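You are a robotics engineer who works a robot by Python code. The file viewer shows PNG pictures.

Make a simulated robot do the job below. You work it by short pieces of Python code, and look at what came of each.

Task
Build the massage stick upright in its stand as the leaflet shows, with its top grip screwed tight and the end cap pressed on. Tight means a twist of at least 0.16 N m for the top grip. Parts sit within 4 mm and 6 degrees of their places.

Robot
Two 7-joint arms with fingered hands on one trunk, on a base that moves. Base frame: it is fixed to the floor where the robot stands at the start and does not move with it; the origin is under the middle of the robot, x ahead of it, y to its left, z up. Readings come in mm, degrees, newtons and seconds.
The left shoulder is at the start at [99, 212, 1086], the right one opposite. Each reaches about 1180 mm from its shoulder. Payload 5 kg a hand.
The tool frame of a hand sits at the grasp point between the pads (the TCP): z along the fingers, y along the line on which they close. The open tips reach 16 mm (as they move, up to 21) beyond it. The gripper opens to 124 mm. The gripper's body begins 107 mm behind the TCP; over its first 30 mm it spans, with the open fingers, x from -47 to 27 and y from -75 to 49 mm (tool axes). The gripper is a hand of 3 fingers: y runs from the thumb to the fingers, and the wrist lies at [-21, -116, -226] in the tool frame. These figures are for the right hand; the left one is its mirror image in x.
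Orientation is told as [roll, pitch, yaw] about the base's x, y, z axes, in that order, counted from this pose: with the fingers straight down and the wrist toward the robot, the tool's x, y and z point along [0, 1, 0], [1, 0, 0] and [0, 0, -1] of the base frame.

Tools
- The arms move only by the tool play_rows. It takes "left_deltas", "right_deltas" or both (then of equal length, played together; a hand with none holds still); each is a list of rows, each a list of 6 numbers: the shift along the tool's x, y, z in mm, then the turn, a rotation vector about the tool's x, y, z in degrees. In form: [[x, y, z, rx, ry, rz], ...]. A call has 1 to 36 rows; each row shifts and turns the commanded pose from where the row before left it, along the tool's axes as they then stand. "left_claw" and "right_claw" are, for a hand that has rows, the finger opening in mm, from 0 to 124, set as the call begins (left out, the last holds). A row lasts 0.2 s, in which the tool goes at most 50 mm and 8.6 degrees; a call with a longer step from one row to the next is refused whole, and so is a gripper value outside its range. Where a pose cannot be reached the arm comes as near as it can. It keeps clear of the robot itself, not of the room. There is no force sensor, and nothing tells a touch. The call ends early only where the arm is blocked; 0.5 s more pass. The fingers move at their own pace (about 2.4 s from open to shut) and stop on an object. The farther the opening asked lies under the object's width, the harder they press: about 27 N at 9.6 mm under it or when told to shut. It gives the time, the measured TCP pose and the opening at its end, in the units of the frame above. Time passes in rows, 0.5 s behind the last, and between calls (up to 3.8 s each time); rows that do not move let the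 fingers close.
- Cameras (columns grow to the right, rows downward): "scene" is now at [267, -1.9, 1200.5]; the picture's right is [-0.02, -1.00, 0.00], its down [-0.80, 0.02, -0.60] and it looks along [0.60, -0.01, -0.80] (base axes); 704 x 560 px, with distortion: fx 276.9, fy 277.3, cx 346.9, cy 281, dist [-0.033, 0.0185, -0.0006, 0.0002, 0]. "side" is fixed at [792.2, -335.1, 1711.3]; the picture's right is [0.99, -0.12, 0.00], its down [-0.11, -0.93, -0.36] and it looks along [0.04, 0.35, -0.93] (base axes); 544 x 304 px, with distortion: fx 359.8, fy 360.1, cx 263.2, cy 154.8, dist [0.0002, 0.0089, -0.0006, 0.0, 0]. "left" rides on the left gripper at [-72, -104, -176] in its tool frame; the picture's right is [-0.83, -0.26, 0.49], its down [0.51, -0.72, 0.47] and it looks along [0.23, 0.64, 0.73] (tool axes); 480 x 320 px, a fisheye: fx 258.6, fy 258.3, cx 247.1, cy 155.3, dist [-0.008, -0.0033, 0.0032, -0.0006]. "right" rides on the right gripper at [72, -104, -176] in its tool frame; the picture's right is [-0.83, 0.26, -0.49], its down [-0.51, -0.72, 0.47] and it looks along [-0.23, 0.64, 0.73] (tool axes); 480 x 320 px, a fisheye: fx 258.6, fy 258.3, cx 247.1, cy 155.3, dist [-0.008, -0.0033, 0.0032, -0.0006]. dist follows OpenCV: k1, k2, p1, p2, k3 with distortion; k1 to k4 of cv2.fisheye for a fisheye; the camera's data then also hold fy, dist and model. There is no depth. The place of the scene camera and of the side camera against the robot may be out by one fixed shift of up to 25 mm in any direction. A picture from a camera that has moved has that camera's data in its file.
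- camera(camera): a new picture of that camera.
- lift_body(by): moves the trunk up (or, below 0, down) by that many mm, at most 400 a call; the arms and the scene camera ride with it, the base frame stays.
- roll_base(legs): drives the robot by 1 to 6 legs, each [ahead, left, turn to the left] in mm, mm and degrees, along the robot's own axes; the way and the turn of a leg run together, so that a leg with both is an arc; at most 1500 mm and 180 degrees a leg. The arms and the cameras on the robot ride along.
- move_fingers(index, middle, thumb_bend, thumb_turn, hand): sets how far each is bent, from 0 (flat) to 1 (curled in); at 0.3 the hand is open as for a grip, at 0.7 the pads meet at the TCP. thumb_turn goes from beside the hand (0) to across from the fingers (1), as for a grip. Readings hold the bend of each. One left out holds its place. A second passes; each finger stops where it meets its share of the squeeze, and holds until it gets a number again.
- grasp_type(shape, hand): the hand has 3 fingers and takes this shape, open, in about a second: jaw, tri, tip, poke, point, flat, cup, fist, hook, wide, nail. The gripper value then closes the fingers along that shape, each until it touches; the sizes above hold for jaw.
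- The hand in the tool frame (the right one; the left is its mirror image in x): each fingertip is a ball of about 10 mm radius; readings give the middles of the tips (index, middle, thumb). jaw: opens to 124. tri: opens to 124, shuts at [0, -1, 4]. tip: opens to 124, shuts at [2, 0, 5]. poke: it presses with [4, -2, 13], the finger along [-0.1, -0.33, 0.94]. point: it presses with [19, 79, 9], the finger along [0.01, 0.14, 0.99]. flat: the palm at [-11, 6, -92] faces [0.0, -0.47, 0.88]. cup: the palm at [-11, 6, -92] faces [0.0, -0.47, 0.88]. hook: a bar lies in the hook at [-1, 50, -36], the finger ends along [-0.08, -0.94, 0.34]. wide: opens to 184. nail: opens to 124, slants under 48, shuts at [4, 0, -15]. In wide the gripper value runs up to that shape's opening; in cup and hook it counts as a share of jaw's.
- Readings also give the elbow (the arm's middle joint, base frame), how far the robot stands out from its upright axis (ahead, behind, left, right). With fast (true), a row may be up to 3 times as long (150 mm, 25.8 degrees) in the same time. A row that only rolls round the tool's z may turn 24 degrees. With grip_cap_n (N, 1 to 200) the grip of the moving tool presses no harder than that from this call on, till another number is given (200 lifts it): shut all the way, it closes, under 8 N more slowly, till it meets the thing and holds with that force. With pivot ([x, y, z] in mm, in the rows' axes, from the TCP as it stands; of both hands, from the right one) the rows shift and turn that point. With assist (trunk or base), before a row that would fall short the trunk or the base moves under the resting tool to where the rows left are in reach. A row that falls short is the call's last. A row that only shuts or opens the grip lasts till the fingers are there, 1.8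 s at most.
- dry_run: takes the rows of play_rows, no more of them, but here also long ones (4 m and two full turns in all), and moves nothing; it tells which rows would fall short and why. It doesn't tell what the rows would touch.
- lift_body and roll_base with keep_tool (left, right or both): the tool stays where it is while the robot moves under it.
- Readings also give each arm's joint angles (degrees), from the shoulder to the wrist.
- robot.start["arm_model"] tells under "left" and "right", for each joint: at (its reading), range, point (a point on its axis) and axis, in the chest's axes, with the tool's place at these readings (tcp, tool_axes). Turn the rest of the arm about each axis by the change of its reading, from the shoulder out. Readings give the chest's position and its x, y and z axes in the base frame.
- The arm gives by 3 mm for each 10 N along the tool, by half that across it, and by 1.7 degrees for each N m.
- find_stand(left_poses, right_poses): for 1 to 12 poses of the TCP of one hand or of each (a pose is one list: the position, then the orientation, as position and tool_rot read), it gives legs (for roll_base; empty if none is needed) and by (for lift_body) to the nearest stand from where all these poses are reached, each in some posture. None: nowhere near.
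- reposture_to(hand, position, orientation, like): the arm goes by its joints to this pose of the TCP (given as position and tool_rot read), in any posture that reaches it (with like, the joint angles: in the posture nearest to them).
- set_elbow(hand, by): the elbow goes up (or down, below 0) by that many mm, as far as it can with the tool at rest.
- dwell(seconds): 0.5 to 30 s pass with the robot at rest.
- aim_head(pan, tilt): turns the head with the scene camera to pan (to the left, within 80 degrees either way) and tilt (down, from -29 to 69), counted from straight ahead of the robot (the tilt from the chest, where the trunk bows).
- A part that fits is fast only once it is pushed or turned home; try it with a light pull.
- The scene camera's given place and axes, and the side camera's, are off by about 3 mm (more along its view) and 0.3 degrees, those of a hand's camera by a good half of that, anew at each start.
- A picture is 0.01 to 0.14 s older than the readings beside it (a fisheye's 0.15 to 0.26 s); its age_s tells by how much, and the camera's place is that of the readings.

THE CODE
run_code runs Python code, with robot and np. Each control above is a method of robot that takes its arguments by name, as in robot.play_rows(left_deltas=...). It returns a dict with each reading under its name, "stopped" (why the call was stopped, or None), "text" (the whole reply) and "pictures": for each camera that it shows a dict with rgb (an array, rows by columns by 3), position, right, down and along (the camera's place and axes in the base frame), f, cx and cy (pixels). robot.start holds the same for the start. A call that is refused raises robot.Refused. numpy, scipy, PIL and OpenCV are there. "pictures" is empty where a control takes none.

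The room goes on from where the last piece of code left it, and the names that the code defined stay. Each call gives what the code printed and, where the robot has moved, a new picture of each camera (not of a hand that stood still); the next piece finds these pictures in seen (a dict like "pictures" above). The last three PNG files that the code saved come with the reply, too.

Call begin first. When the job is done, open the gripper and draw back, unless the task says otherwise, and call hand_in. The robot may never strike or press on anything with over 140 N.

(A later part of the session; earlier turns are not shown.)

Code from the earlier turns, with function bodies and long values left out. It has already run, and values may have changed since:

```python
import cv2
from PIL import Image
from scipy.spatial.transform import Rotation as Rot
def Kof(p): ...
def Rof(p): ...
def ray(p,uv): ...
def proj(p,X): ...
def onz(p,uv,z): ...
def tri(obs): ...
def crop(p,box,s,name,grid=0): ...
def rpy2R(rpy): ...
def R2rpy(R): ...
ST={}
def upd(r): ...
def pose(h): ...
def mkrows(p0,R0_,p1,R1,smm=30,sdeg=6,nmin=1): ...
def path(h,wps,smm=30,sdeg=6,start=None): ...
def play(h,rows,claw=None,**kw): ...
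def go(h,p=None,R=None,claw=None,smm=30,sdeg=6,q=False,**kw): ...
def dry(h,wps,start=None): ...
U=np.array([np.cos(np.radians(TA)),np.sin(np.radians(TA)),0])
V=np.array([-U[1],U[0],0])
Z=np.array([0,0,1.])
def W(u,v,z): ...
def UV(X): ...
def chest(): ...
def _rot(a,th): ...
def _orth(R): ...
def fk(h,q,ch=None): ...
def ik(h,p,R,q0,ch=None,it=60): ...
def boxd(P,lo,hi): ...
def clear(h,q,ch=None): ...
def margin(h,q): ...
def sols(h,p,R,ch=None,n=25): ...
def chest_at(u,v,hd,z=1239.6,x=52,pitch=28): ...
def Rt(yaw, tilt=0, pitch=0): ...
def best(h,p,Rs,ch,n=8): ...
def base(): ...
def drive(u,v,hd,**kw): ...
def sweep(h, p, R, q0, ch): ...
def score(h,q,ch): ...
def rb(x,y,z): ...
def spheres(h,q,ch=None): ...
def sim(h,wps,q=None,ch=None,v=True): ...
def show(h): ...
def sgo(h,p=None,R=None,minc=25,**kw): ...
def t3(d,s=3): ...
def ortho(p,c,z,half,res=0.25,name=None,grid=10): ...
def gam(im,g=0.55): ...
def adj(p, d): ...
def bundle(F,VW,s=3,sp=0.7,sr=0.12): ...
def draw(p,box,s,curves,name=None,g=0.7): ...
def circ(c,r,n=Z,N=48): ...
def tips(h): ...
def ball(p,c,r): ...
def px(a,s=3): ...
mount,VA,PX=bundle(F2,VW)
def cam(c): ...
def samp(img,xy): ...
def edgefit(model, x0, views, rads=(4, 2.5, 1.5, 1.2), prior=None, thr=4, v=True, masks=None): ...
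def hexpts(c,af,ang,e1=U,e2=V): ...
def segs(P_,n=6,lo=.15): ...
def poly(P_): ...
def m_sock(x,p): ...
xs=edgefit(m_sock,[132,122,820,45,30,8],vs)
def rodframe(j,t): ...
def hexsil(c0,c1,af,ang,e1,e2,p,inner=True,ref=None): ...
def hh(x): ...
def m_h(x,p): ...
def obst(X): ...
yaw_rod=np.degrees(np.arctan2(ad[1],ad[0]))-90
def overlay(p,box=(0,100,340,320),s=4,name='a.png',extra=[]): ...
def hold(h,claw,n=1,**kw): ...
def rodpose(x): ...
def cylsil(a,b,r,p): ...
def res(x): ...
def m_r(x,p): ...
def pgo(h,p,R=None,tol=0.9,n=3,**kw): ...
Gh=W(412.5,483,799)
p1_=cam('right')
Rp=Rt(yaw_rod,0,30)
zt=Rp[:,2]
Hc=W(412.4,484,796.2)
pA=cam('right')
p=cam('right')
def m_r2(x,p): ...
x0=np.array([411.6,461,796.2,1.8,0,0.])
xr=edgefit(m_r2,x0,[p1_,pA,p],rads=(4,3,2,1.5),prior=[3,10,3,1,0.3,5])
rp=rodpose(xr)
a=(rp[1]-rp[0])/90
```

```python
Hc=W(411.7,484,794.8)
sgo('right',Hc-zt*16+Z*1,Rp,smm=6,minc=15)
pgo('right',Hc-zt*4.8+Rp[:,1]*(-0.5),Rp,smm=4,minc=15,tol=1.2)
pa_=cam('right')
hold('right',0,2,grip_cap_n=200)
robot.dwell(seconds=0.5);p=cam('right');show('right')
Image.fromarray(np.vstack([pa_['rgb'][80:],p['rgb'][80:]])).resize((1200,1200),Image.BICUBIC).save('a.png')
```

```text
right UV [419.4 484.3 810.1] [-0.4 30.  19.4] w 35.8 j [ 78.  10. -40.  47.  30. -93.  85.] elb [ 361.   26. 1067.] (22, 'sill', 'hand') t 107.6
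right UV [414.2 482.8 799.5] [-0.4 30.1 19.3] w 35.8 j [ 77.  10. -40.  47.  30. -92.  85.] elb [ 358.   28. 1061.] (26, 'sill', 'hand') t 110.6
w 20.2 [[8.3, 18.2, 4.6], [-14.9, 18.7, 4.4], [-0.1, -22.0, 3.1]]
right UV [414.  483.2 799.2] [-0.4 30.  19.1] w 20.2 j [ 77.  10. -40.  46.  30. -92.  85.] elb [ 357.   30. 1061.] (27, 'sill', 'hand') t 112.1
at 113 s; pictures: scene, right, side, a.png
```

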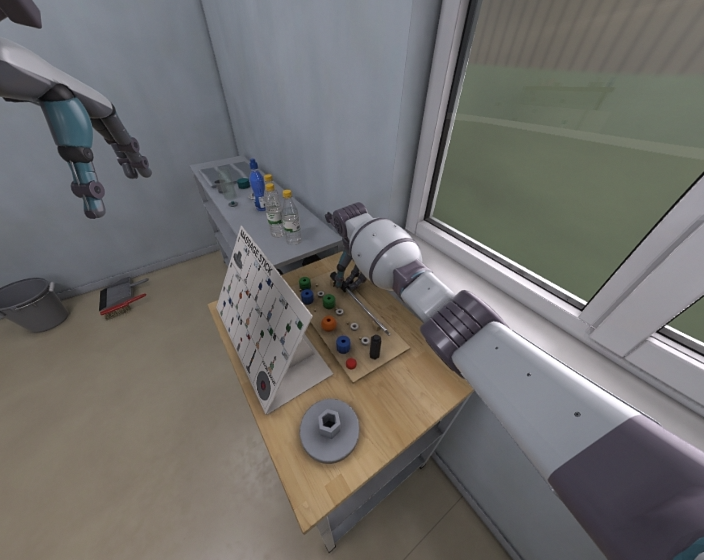

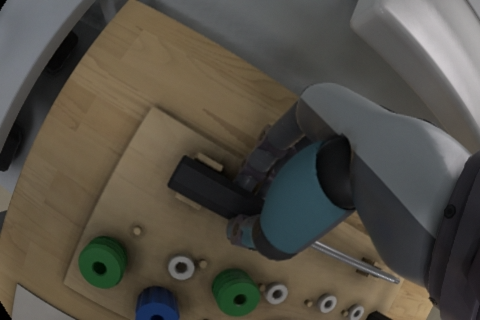

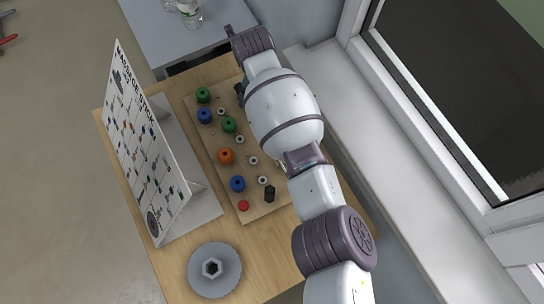

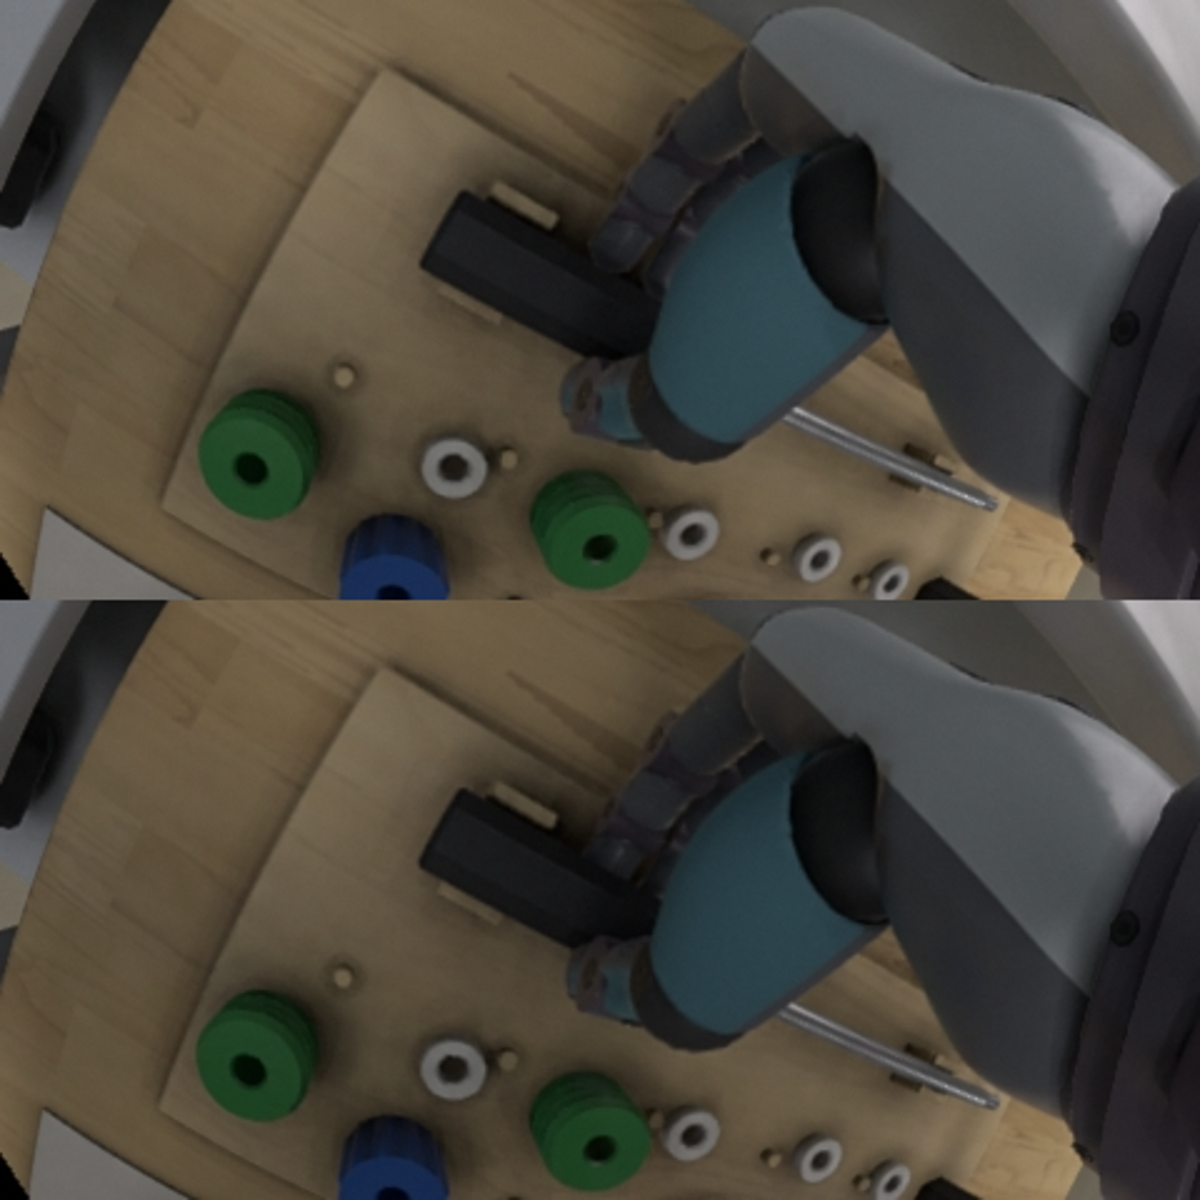

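```python
pb_=p
go('right',pose('right')[0]+Z*15,None,smm=4)
robot.dwell(seconds=1.0);p=cam('right');print(ST['right_fingertips'])
Image.fromarray(np.vstack([pb_['rgb'][80:],p['rgb'][80:]])).resize((1200,1200),Image.BICUBIC).save('a.png')
```

```text
right UV [413.3 484.5 811.6] [-0.4 30.  19.2] w 19.8 j [ 77.  10. -39.  48.  30. -94.  86.] elb [ 360.   30. 1060.] (29, 'sill', 'hand') t 113.9
[[8.3, 18.2, 4.6], [-14.9, 18.7, 4.4], [-0.1, -22.0, 3.1]]
at 115 s; pictures: scene, right, side, a.png
```

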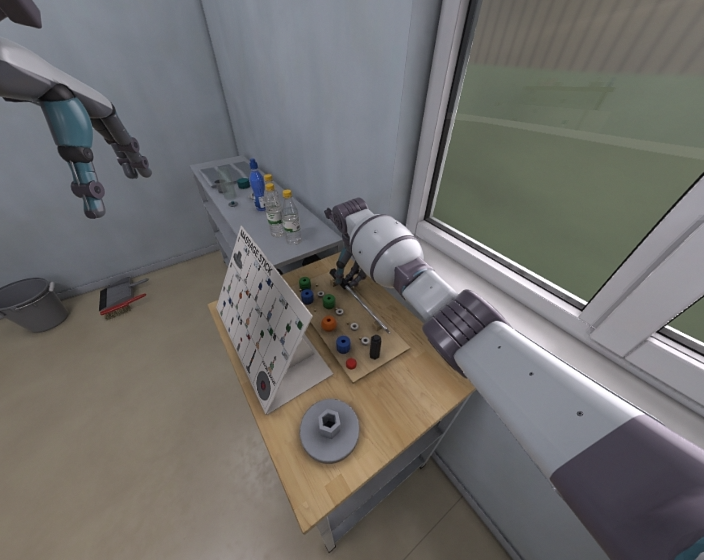

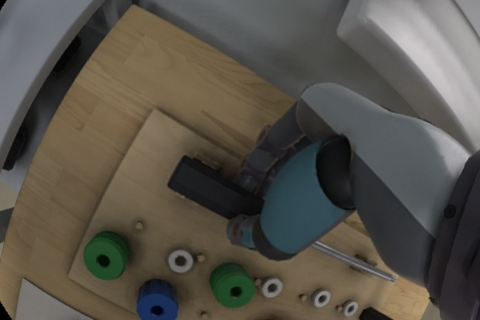

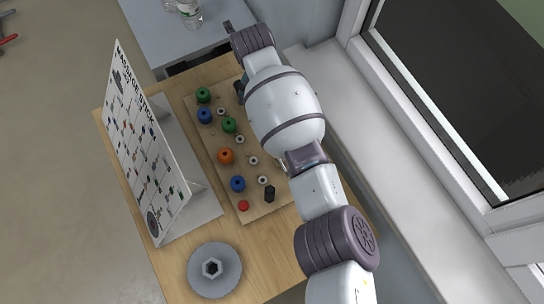

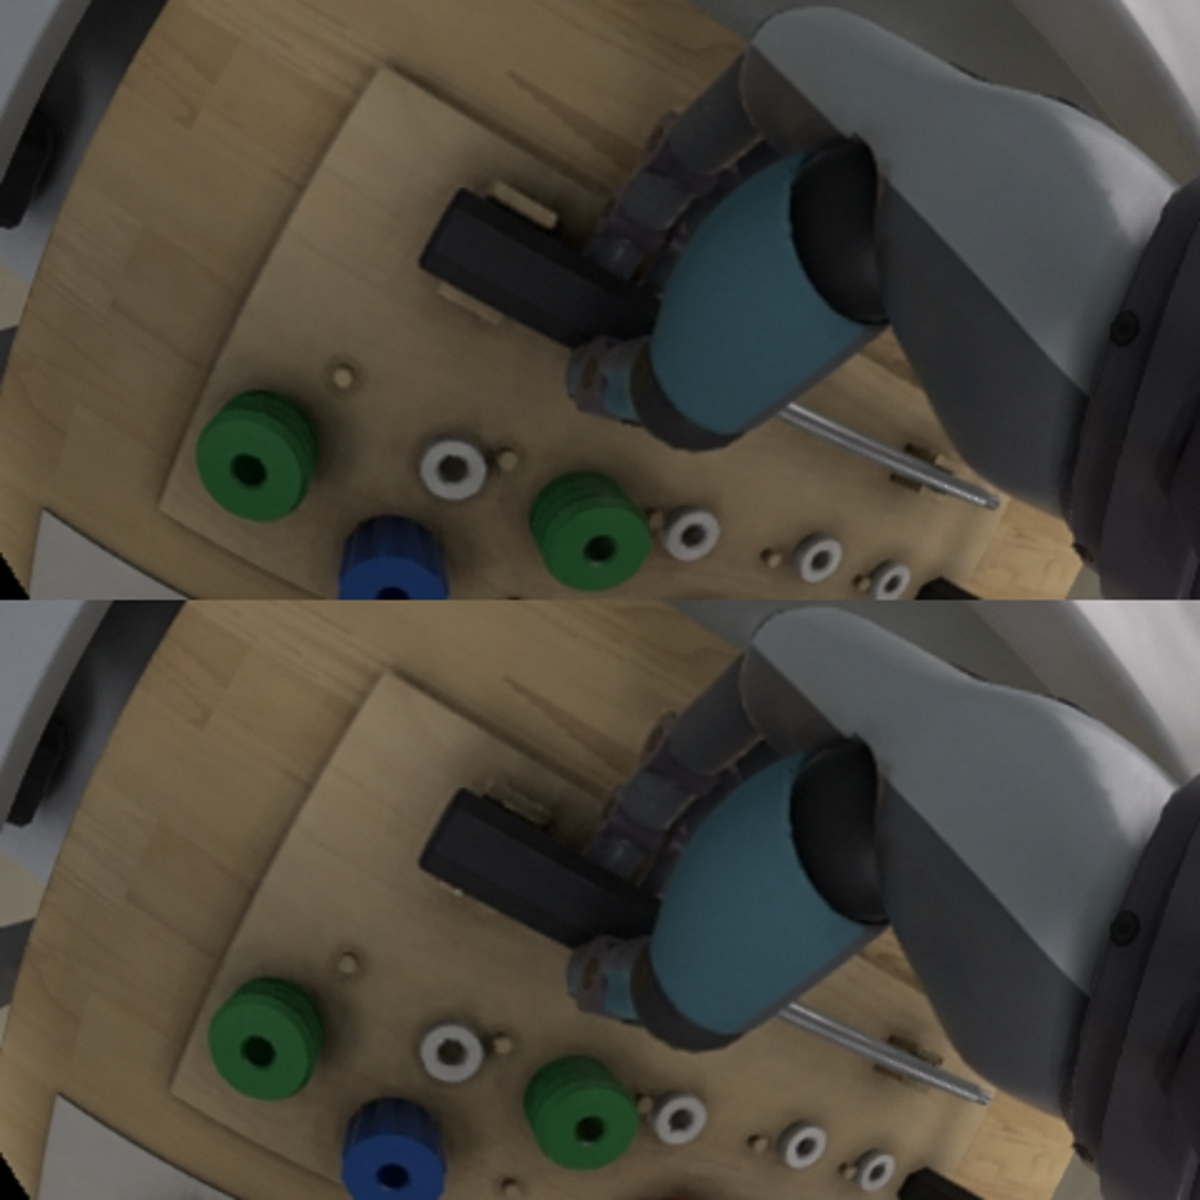

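```python
sgo('right',W(405,480,870),None,smm=10,minc=15)
sgo('right',W(390,440,930),Rt(25,0,15),smm=10,sdeg=2,minc=15)
r=drive(-120,-420,85);show('right')
r=upd(robot.lift_body(by=60));show('right');print(ST['chest position'],ST['trunk travel left (down, up)'])
for b in [(-200,-520,85),(-150,-560,85)]:
  ch=chest_at(*b,1370,-3,10)
  q1=ik('right',W(280,180,990),Rt(25,0,15),ST['right_joint angles'],ch)[0]
  for yf in (119.2,179.2):
    print(b,yf);sim('right',[(W(280,120,1000),Rt(60,-25)),(W(250,90,1000),Rt(yf-30,-60)),(W(180,100,980),Rt(yf,-90)),(W(132,122,920),Rt(yf,-90)),(W(132,122,850),Rt(yf,-90))],q1,ch)
```

```text
right UV [405.5 478.6 870.5] [-0.3 29.8 19.3] w 19.5 j [  78.   11.  -38.   56.   30. -101.   87.] elb [ 370.   20. 1069.] (46, 'sill', 'hand') t 116.5
right UV [389.1 440.  932.4] [-0.1 15.4 24.6] w 19.3 j [  77.   16.  -45.   75.   24. -111.   90.] elb [ 399.   -8. 1056.] (87, 'wall', 'upper') t 118.6
base [-118.6 -413.6] 85.2 t 120.6
right UV [359.4 299.9 931. ] [-0.2 15.2 24.7] w 18.9 j [  77.   16.  -45.   75.   24. -111.   90.] elb [ 367. -146. 1060.] (111, 'sill', 'upper') t 120.6
right UV [359.4 298.5 988.9] [ 0.  15.6 24.7] w 19.2 j [  62.    4.  -24.   66.    0. -109.   74.] elb [ 262. -145. 1097.] (148, 'leaf', 'fore') t 121.9
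[650.6, -859.0, 1371.1] [-549.0, 14.0]
(-200, -520, 85) 119.2
sim ok True worst (1, 'table', 'cam') margin 4 [ 59.5  11.9 -97.9  77.6 -36.  -94.5  21.7] [ 213.3 -305.7 1054.3]
(-200, -520, 85) 179.2
sim ok True worst (48, 'table', 'cam') margin 4 [ 17.7  17.5 -28.9  90.4 -66.6  13.7  -4.5] [ 152.6 -571.5  913.5]
(-150, -560, 85) 119.2
sim ok True worst (1, 'table', 'cam') margin 4 [ 61.1   3.9 -99.7  69.  -32.8 -94.1  22.8] [ 208.5 -306.4 1060.6]
(-150, -560, 85) 179.2
sim ok True worst (48, 'table', 'cam') margin 5 [ 19.2  10.  -28.5  86.9 -78.2  13.9   1.4] [ 154.4 -572.4  903.7]
at 122 s; pictures: scene, right, left, side
```

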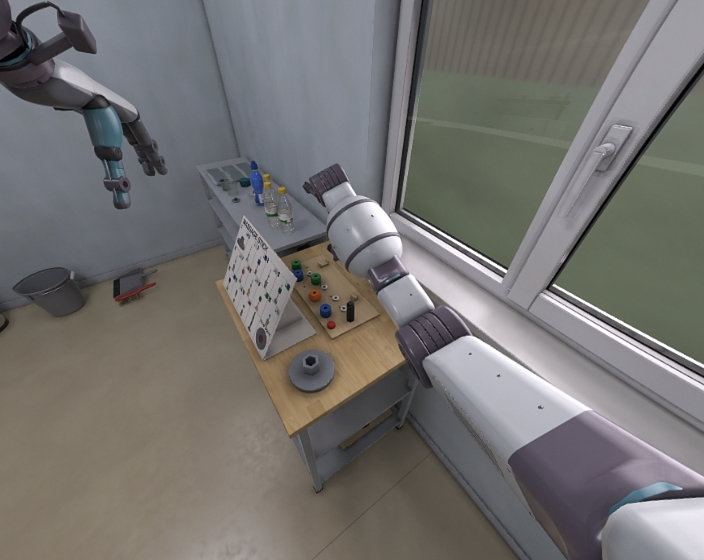

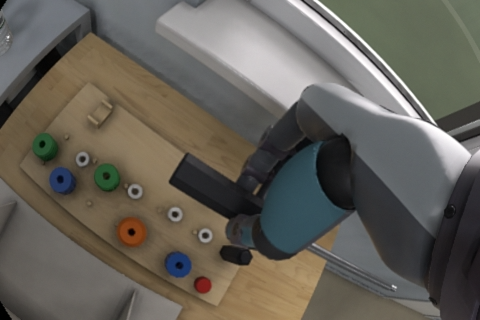

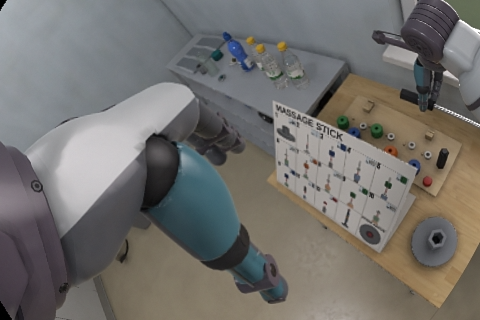

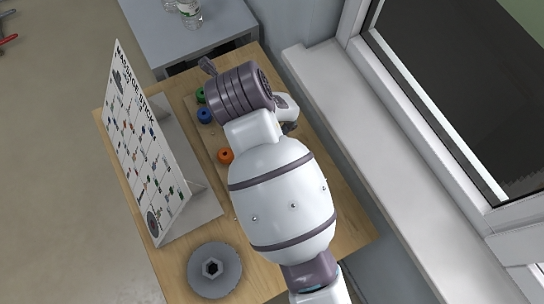

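```python
sgo('right',W(340,230,980),Rt(45,-5,5),smm=12,sdeg=2.5)
r=drive(-190,-530,85);show('right')
for P_,R_ in [(W(270,100,1000),Rt(75,-25)),(W(250,90,1000),Rt(125,-55))]:
    sgo('right',P_,R_,smm=12,sdeg=2.5)
sim('right',[(W(220,100,990),Rt(160,-75)),(W(150,110,960),Rt(179.2,-90)),(W(132,122,920),None),(W(132,122,850),None)])
```

```text
right UV [341.2 230.9 983.4] [-5.2  4.9 44.9] w 18.3 j [  54.   11.  -33.   86.   -1. -109.   60.] elb [ 299. -213. 1045.] (112, 'leaf', 'cam') t 124.3
base [-192.  -531.2] 85.4 t 126.3
right UV [268.7 117.2 982.4] [-5.6  4.7 45. ] w 18.3 j [  54.   11.  -33.   86.   -1. -109.   60.] elb [ 228. -328. 1044.] (116, 'leaf', 'cam') t 126.3
right UV [ 268.1   98.  1001. ] [-24.9  -0.2  75.2] w 18.3 j [  57.   18.  -46.   92.    1. -105.   35.] elb [ 275. -347. 1068.] (121, 'leaf', 'hand') t 130.3
right UV [249.2  89.4 999. ] [-54.9   0.  124.7] w 19.1 j [ 58.  33. -65. 108.  -3. -79.   7.] elb [ 360. -427. 1097.] (126, 'wall', 'upper') t 135.3
sim ok True worst (48, 'table', 'cam') margin 32 [ 16.9  13.1 -24.9  89.3 -75.5  16.9   0.3] [ 129.7 -571.5  905.5]
at 135 s; pictures: scene, right, left, side
```

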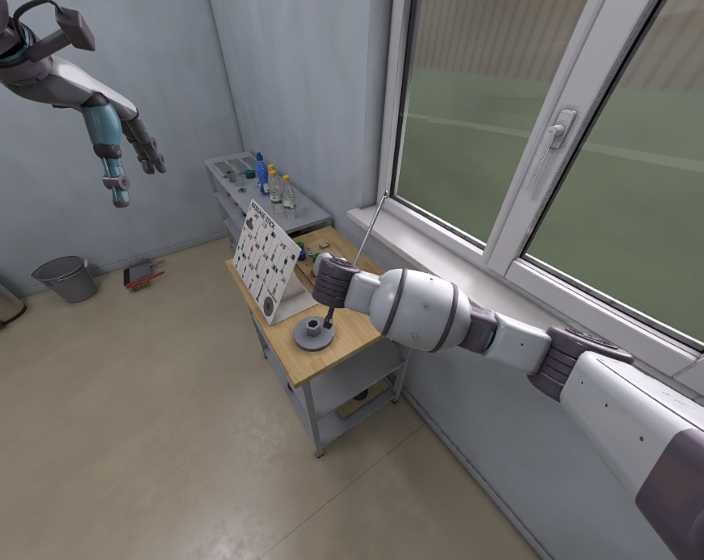

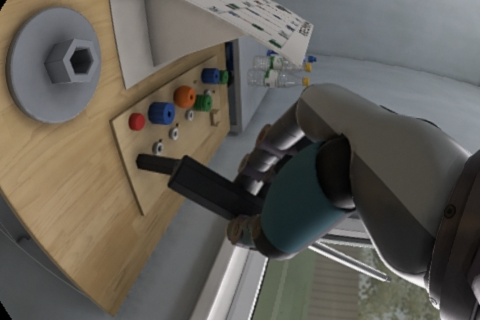

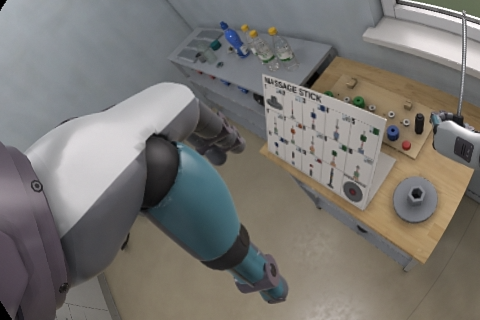

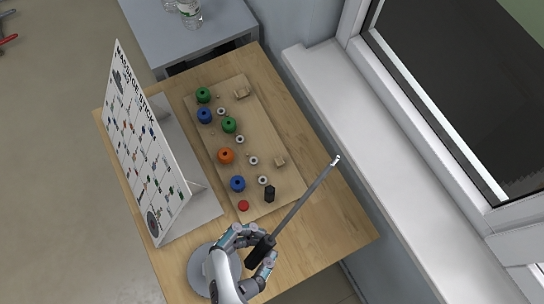

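```python
for P_,R_ in [(W(220,100,990),Rt(160,-75)),(W(150,110,960),Rt(179.2,-90))]:
    sgo('right',P_,R_,smm=12,sdeg=2)
CAMT={'left':(np.array([-72,-104,-176.]),np.array([[-0.83,-0.26,0.49],[0.51,-0.72,0.47],[0.23,0.64,0.73]])),'right':(np.array([72,-104,-176.]),np.array([[-0.83,0.26,-0.49],[-0.51,-0.72,0.47],[-0.23,0.64,0.73]]))}
def lookpose(h,T,az,el,dist,roll,ang=(25,0)):
    # camera looks at T along UV azimuth az, down by el; T appears ang degrees right/down of centre; roll about the line of sight
    c,Rc=CAMT[h];Rc=_orth(Rc)
    a,b=np.radians(ang);d_t=Rc.T@np.array([np.sin(a)*np.cos(b),np.sin(b),np.cos(a)*np.cos(b)])
    r_t=np.cross(Rc[1],d_t);r_t/=np.linalg.norm(r_t);A=np.array([r_t,np.cross(d_t,r_t),d_t]).T
    az,el=np.radians([az,el]);d=np.cos(el)*(np.cos(az)*U+np.sin(az)*V)-np.sin(el)*Z
    r=np.cross(d,Z);r/=np.linalg.norm(r);B=np.array([r,np.cross(d,r),d]).T@Rot.from_euler('z',roll,degrees=True).as_matrix()
    R=B@A.T;return T-d*dist-R@c,R
ql=ST['left_joint angles']
for T in (W(132,122,830),W(132,122,1095)):
  for roll in (-90,-60,-30,0,30):
    P_,R_=lookpose('left',T,0,20,260,roll);print(roll,UV(P_),R2rpy(R_),end=' ');sim('left',[(P_,R_)])
```

```text
right UV [220.7 100.4 992.1] [-75.1   0.1 160.1] w 19.3 j [ 56.  45. -74. 111. -20. -40.   1.] elb [ 407. -506. 1122.] (78, 'wall', 'upper') t 140.0
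right UV [150.6 111.  960.7] [-89.8   0.1 179.2] w 19.3 j [ 40.  39. -60. 103. -61. -12.  16.] elb [ 348. -547. 1037.] (114, 'sill', 'upper') t 143.1
-90 [ 37.3  77.4 768.6] [-77.3  39.7  90.9] sim ok True worst (35, 'table', 'hand') margin 7 [ 19.2  19.2 -15.7  82.6  73.3 -53.   50.6] [-460.1 -262.8  923.7]
-60 [ 33.8 128.4 759. ] [-65.2  13.7  86.1] sim ok True worst (36, 'table', 'hand') margin 8 [ 25.   21.7 -19.8  75.1  81.8 -45.2  16.5] [-457.2 -217.2  942.4]
-30 [ 39.5 177.7 774.6] [-51.1 -10.8  76. ] sim ok True worst (46, 'table', 'hand') margin 9 [ 30.7  23.1 -23.1  70.1  92.4 -41.  -18.6] [-447.9 -177.5  962.1]
0 [ 52.9 212.1 811.3] [-30.  -31.1  57.8] sim ok True worst (67, 'leaf', 'hand') margin 10 [ 35.2  24.5 -26.1  69.2 102.4 -39.6 -51.8] [-443.7 -147.9  980.8]
30 [ 70.3 222.3 859.3] [  2.6 -41.7  27.5] sim ok True worst (76, 'leaf', 'hand') margin 11 [ 38.2  27.2 -30.6  72.8 110.9 -38.9 -81.7] [-453.5 -126.4  999. ]
-90 [  37.3   77.4 1033.6] [-77.3  39.7  90.9] sim ok True worst (210, 'leaf', 'hand') margin 7 [ 25.1  22.7  -9.9 109.3  64.7 -71.6  80.5] [-468.9 -210.4  948.2]
-60 [  33.8  128.4 1024. ] [-65.2  13.7  86.1] sim ok True worst (189, 'leaf', 'hand') margin 9 [ 29.8  27.1 -13.8 102.6  67.7 -61.6  50. ] [-483.9 -171.2  974.4]
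-30 [  39.5  177.7 1039.6] [-51.1 -10.8  76. ] sim ok True worst (185, 'leaf', 'hand') margin 10 [ 36.   29.8 -17.9  97.   73.4 -53.5  19.2] [-484.5 -130.1 1004.1]
0 [  52.9  212.1 1076.3] [-30.  -31.1  57.8] sim ok True worst (191, 'leaf', 'hand') margin 12 [ 42.4  32.  -22.3  93.8  81.2 -47.8 -11.6] [-481.2  -93.4 1035.9]
30 [  70.3  222.3 1124.3] [  2.6 -41.7  27.5] sim ok True worst (205, 'leaf', 'hand') margin 12 [ 48.   34.2 -27.   94.   89.6 -44.3 -41.5] [-482.3  -64.9 1067.2]
at 143 s; pictures: scene, right, side
```

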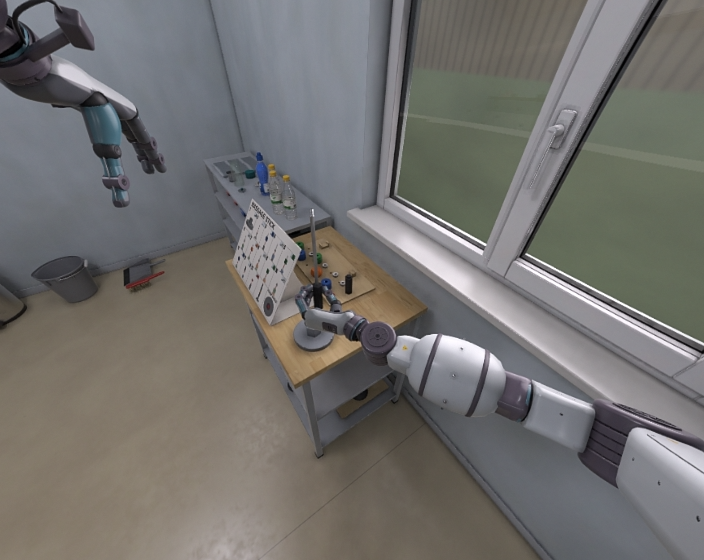

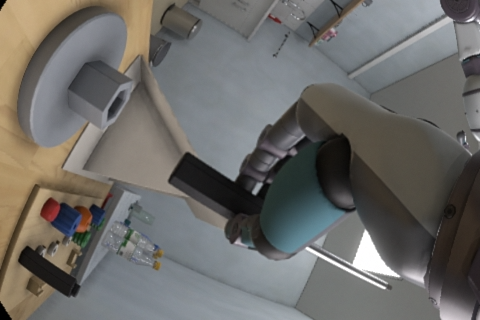

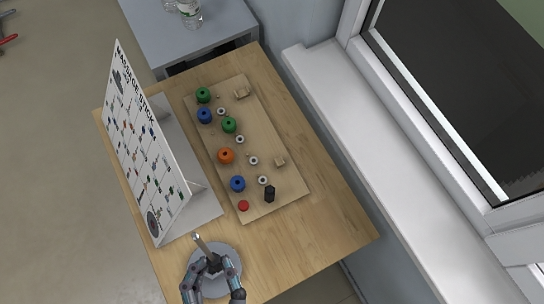

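```python
PL,RL=lookpose('left',W(132,122,835),0,22,310,-45);print(UV(PL),R2rpy(RL))
sgo('left',W(-100,150,1080),RL,claw=0,smm=25,sdeg=4)
sgo('left',PL,RL,smm=15,sdeg=3)
sgo('right',W(132,122,920),Rt(179.2,-90),smm=8,sdeg=2)
robot.dwell(seconds=0.5)
pr,pl=cam('right'),cam('left')
Image.fromarray(pr['rgb']).resize((1440,960),Image.BICUBIC).save('a.png')
Image.fromarray(pl['rgb']).resize((1440,960),Image.BICUBIC).save('b.png')
```

```text
[-13.1 154.1 790.9] [-56.9   2.1  81.8]
left UV [-101.9  151.3 1079.6] [-56.9   2.3  82. ] w 31.8 j [ 26.  44.  -8. 107.  83. -59.  35.] elb [-610. -162. 1044.] (330, 'leaf', 'hand') t 146.5
left UV [-12.1 149.9 792.3] [-56.9   2.4  81.9] w 0.3 j [ 24.  26. -17.  80.  83. -47.   5.] elb [-490. -210.  955.] (94, 'table', 'hand') t 151.3
right UV [131.  122.2 920.4] [-90.2   0.1 179.2] w 19.3 j [ 32.  32. -52.  98. -72.  -7.  19.] elb [ 294. -549.  986.] (81, 'table', 'cam') t 153.0
at 154 s; pictures: scene, right, left, side, a.png, b.png
```

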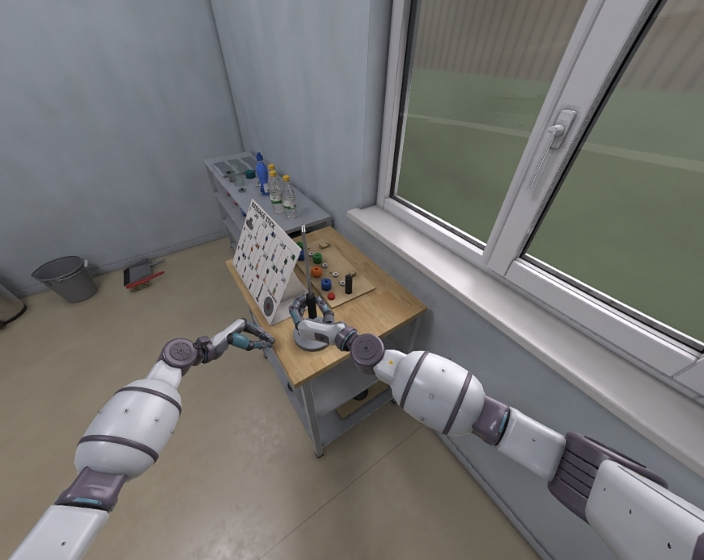

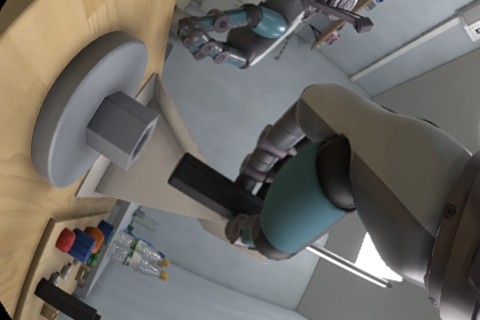

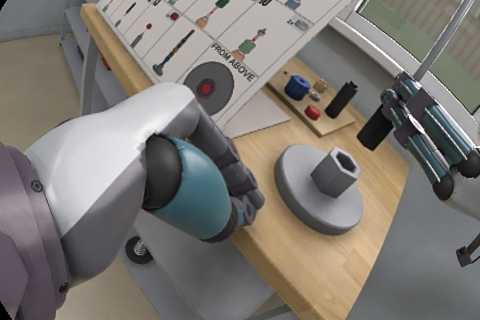

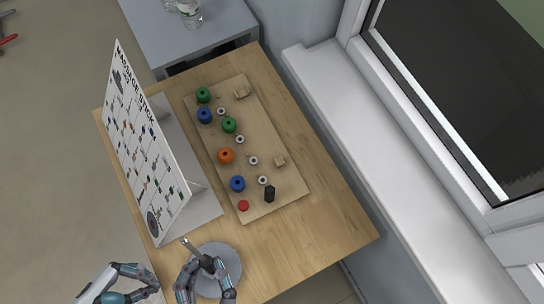

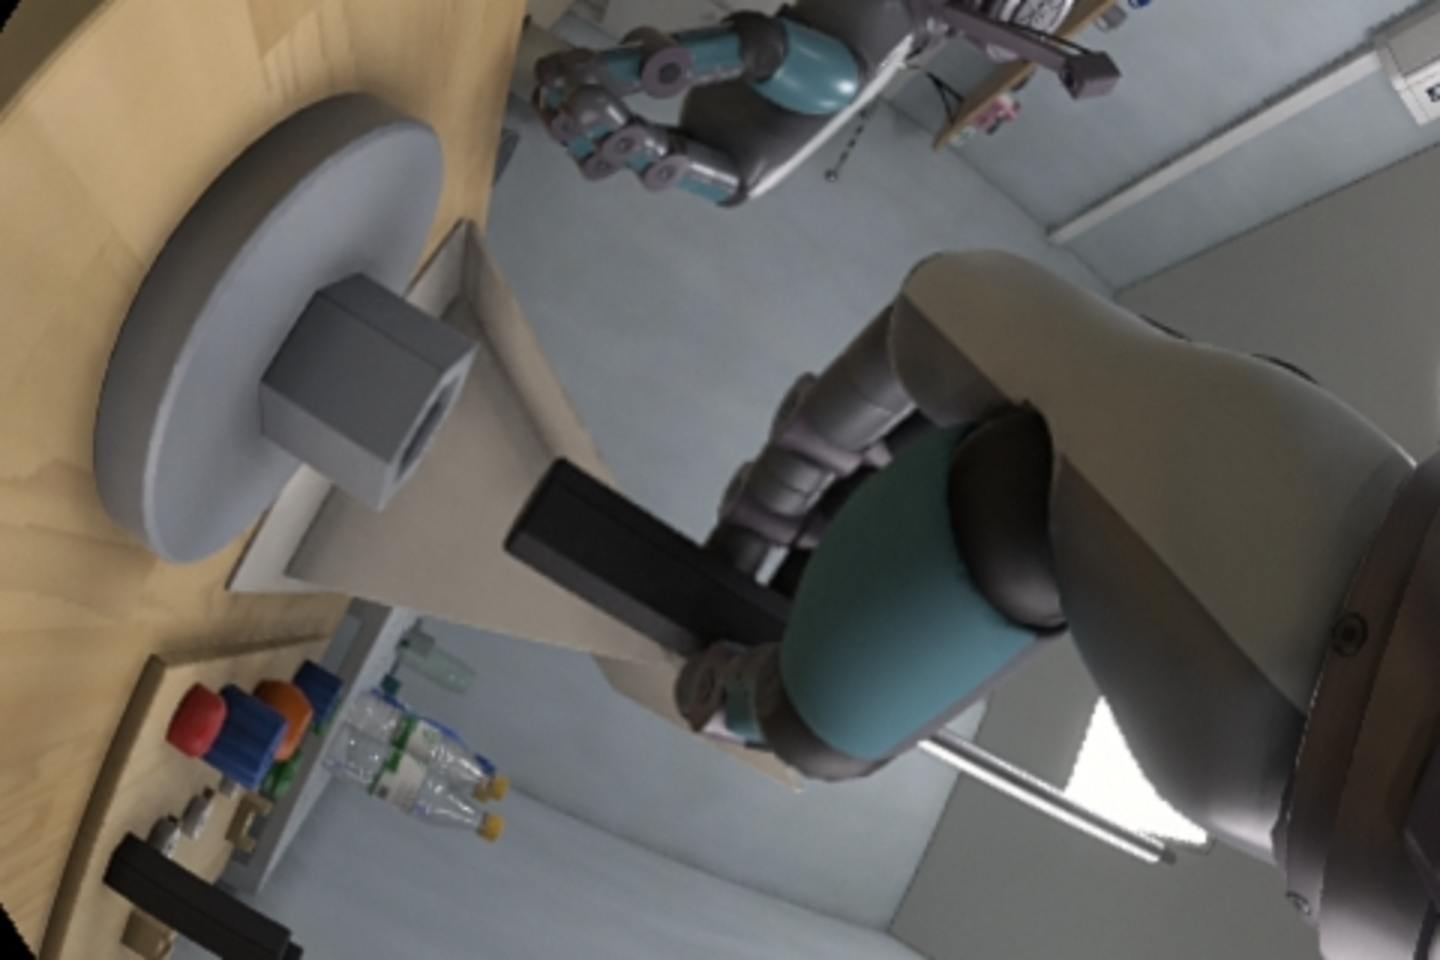

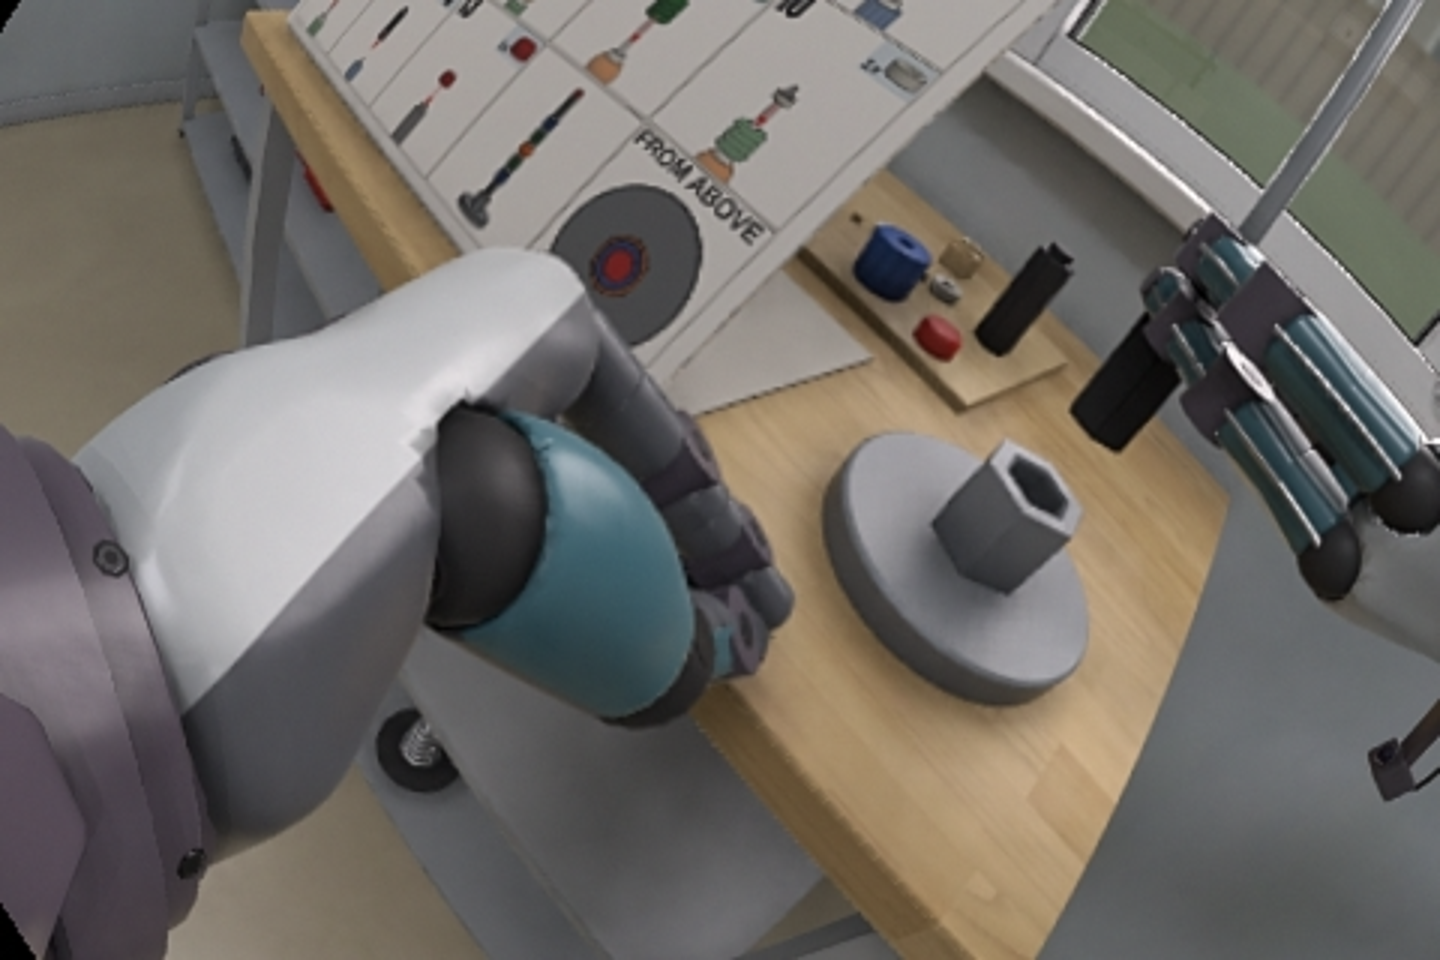

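```python
SC=W(*xs[:3]);SANG=xs[5]
def arc(c,r,p,lo,hi,n=16):
    d=p['position']-c;a0=np.arctan2(d[1],d[0]);t=(a0+np.radians(np.linspace(lo,hi,n)))[:,None]
    return c+r*np.c_[np.cos(t),np.sin(t),0*t],np.c_[-np.sin(t),np.cos(t),0*t]
def cat(*L): return np.vstack([a[0] for a in L]),np.vstack([a[1] for a in L])
def stand_edges(c,zd,rd,zt_,p,pref=None):
    pref=p if pref is None else pref
    c1=np.r_[c[:2],zd];ref=hexsil(SC,np.r_[SC[:2],779],44.3,SANG,U,V,pref,'ref')
    S=hexsil(c,c1,44.3,SANG,U,V,p,True,ref)
    return cat(segs(S,4),arc(c1,rd,pref,-125,125,24),arc(np.r_[c[:2],zt_],rd,pref,-60,60,12))
def m_st(x,p): return stand_edges(W(*x[:3]),x[3],x[4],x[5],p)
xst=edgefit(m_st,[132.2,122,820.7,779,68,761],[VA['a'],VA['e'],VA['f'],pr],rads=(6,4,2.5,1.5))
def regcam(p,edges,rads=(6,4,2.5,1.5),prior=(2,2,2,.25,.25,.25)):
    # find camera correction by moving the world points the opposite way
    o=np.array(p['position']);Rc=Rof(p)
    def mod(d,pp):
        X,T=edges(pp);q=adj(p,d);M=Rc.T@Rof(q);return (X-q['position'])@M.T+o,T@M.T
    d=edgefit(mod,np.zeros(6),[p],rads=rads,prior=prior);return adj(p,d),d
def st_edges(p): return stand_edges(SC,xst[3],xst[4],xst[5],p)
prr,d=regcam(pr,st_edges);plr,dl=regcam(pl,st_edges,prior=(4,4,4,.4,.4,.4))
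def dots(p,X,box,s,im=None,col=(255,0,0)):
    im=draw(p,box,s,[]) if im is None else im
    for xy in (proj(p,X)-box[:2]+.5)*s-.5: cv2.circle(im,tuple((xy*16).round().astype(int).tolist()),20,col,-1,cv2.LINE_AA,4)
    return im
Image.fromarray(np.hstack([dots(prr,st_edges(prr)[0],(20,20,200,200),4),dots(plr,st_edges(plr)[0],(250,80,430,260),4)])).save('a.png')
```

```text
fit [131.39, 122.82, 818.28, 777.23, 67.21, 760.54] med res px 0.31 n [80, 79, 86, 87]
fit [0.09, 1.73, -1.41, -0.01, -0.02, -0.02] med res px 0.45 n [87]
fit [1.16, -1.26, -8.17, -0.35, 0.01, -0.02] med res px 0.29 n [87]
at 154 s; pictures: a.png
```

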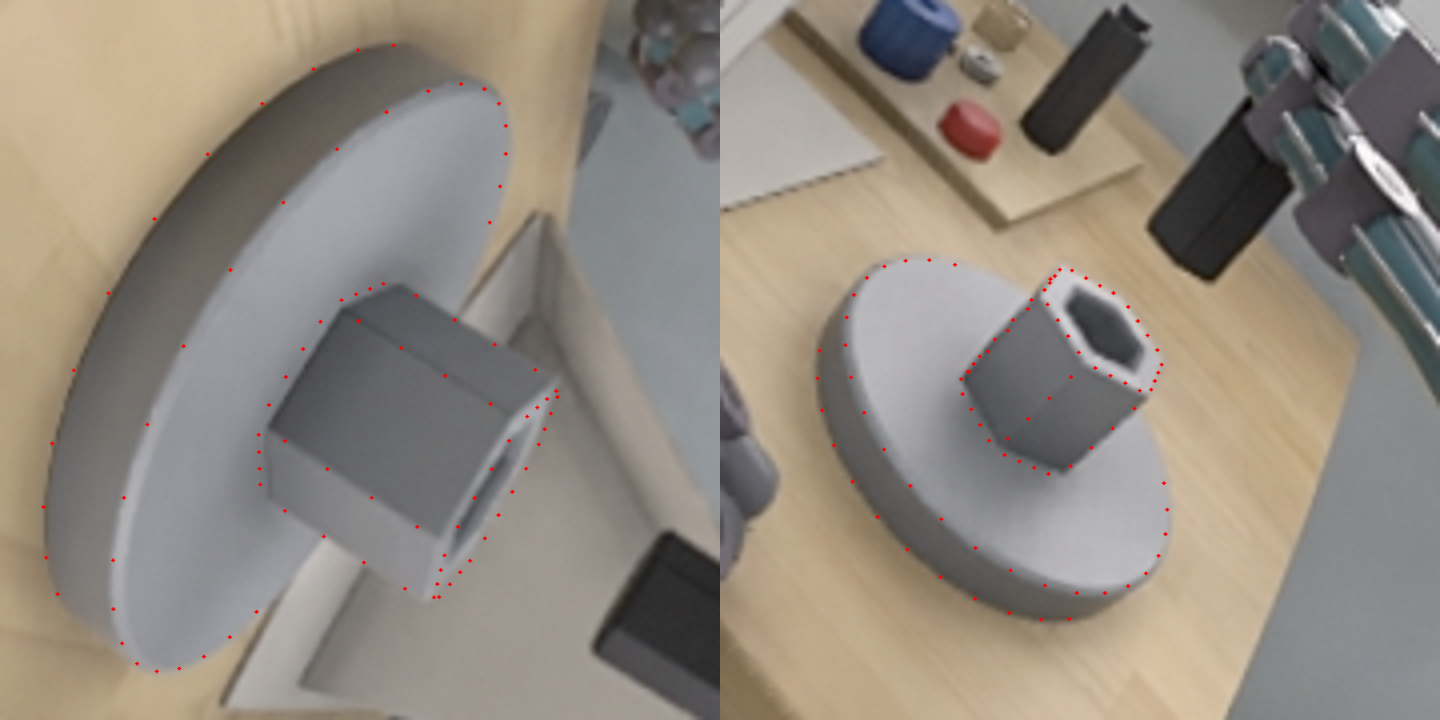

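```python
def jointfit(model,x0,xprior,views,cpriors,rads=(5,3,2,1.5,1.2),**kw):
    n=len(x0);ids={id(p):i for i,p in enumerate(views)}
    def mod(y,p):
        i=ids[id(p)];X,T=model(y[:n],p);q=adj(p,y[n+6*i:n+6*i+6]);M=Rof(p).T@Rof(q)
        return (X-q['position'])@M.T+p['position'],T@M.T
    pri=np.r_[xprior,np.concatenate([[c[0]]*3+[c[1]]*3 for c in cpriors])]
    y=edgefit(mod,np.r_[x0,np.zeros(6*len(views))],views,rads=rads,prior=pri,v=False,**kw)
    print('x',y[:n].round(2).tolist(),'cams',[y[n+6*i:n+6*i+6].round(1).tolist() for i in range(len(views))])
    return y[:n],[adj(p,y[n+6*i:n+6*i+6]) for i,p in enumerate(views)]
SC0=W(131.8,122.3,818.5)
def stand_e(x,p,inner=True):
    c=W(*x[:3]);c1=np.r_[c[:2],x[3]];ref=hexsil(SC0,np.r_[SC0[:2],778],44.3,SANG,U,V,p,'ref')
    S=hexsil(c,c1,x[6],x[7],U,V,p,True,ref)
    L_=[segs(S,4),arc(c1,x[4],p,-115,115,24),arc(np.r_[c[:2],x[5]],x[4],p,-50,50,10)]
    if inner and p['position'][2]>900: L_.append(segs(poly(hexpts(c,x[8],x[7])),3))
    return cat(*L_)
xS,vs=jointfit(stand_e,[131.8,122.3,818.5,777.5,67.5,760.5,44.3,7.9,28.2],[5,5,5,5,5,5,3,3,3],[VA['a'],VA['e'],VA['f'],pr,pl],[(0.7,.12)]*3+[(1.5,.2),(3,.35)])
Image.fromarray(np.hstack([dots(vs[3],stand_e(xS,vs[3])[0],(20,20,200,200),4),dots(vs[4],stand_e(xS,vs[4])[0],(250,80,430,260),4)])).save('a.png')
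```

```text
x [131.41, 123.05, 817.48, 776.47, 67.42, 759.86, 44.54, 7.56, 28.56] cams [[0.1, -0.0, 0.1, 0.0, 0.0, 0.0], [0.1, -0.1, -0.2, -0.0, 0.0, -0.0], [-0.6, 0.1, 0.1, -0.0, -0.0, -0.0], [0.4, 0.2, 1.2, 0.0, -0.6, -0.2], [0.5, 1.1, -1.1, -0.2, 0.0, 0.0]]
at 154 s; pictures: a.png
```

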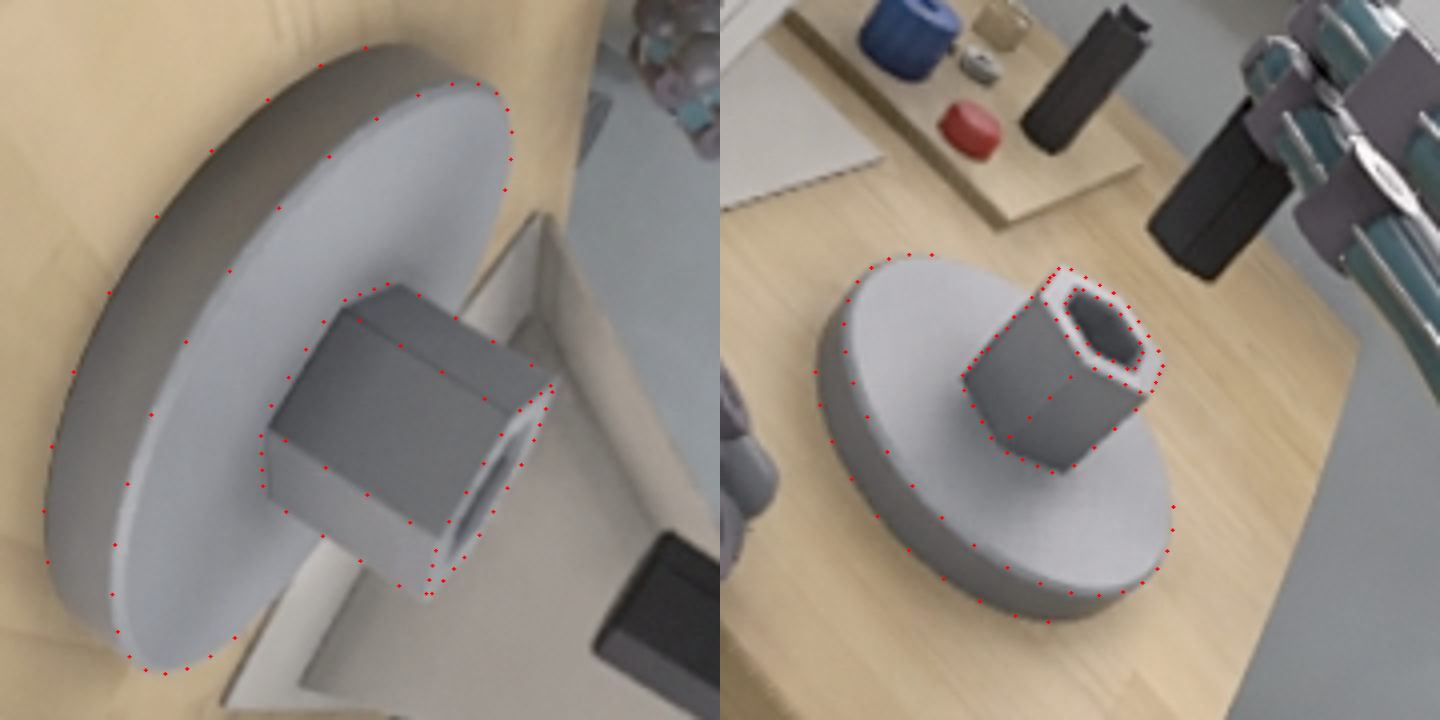

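```python
SC=W(*xS[:3]);SANG=xS[7]
def uprod(x):
    b=W(*x[:3]);a=Z+np.tan(np.radians(x[3]))*U+np.tan(np.radians(x[4]))*V;a/=np.linalg.norm(a)
    e1=U-a*(a@U);e1/=np.linalg.norm(e1);return b,a,e1,np.cross(a,e1)
def uprod_e(x,p,x0,hl=40):
    b,a,e1,e2=uprod(x);b0,a0,f1,f2=uprod(x0)
    vis,v0,v1=hexsil(b0,b0+90*a0,26,x0[5],f1,f2,p,'ref')
    A=hexpts(b,x[6],x[5],e1,e2);S=[]
    for i in range(6):
        if vis[i]!=vis[i-1]: S.append((A[i],A[i]+a*hl))
    S2=[(A[i],A[i+1]) for i in range(6) if vis[i]!=v0]
    right=UV(p['position'])[0]>50
    return cat(segs(S,10),segs(S2,5),segs(cylsil(b+a*(215 if right else 110),b+a*(290 if right else 160),4.8,p),8))
def fitrod(x0,views,hl=40):
    x0=np.array(x0,float)
    x=edgefit(lambda x,p:uprod_e(x,p,x0,hl),x0,views,rads=(6,4,2.5,1.5),prior=[8,8,8,5,5,8,1])
    ims=[]
    for p in views:
        c=proj(p,W(*x[:3])+Z*50).astype(int);ims.append(dots(p,np.vstack([uprod_e(x,p,x0,hl)[0],stand_e(xS,p)[0]]),(c[0]-110,c[1]-100,c[0]+130,c[1]+100),3))
    Image.fromarray(np.hstack(ims)).save('a.png');return x
xr=fitrod([131,125,853,-1,0,8,26],vs[3:])
```

```text
fit [134.71, 123.06, 851.54, -0.35, 2.05, 7.39, 25.45] med res px 0.13 n [43, 51]
at 154 s; pictures: a.png
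```

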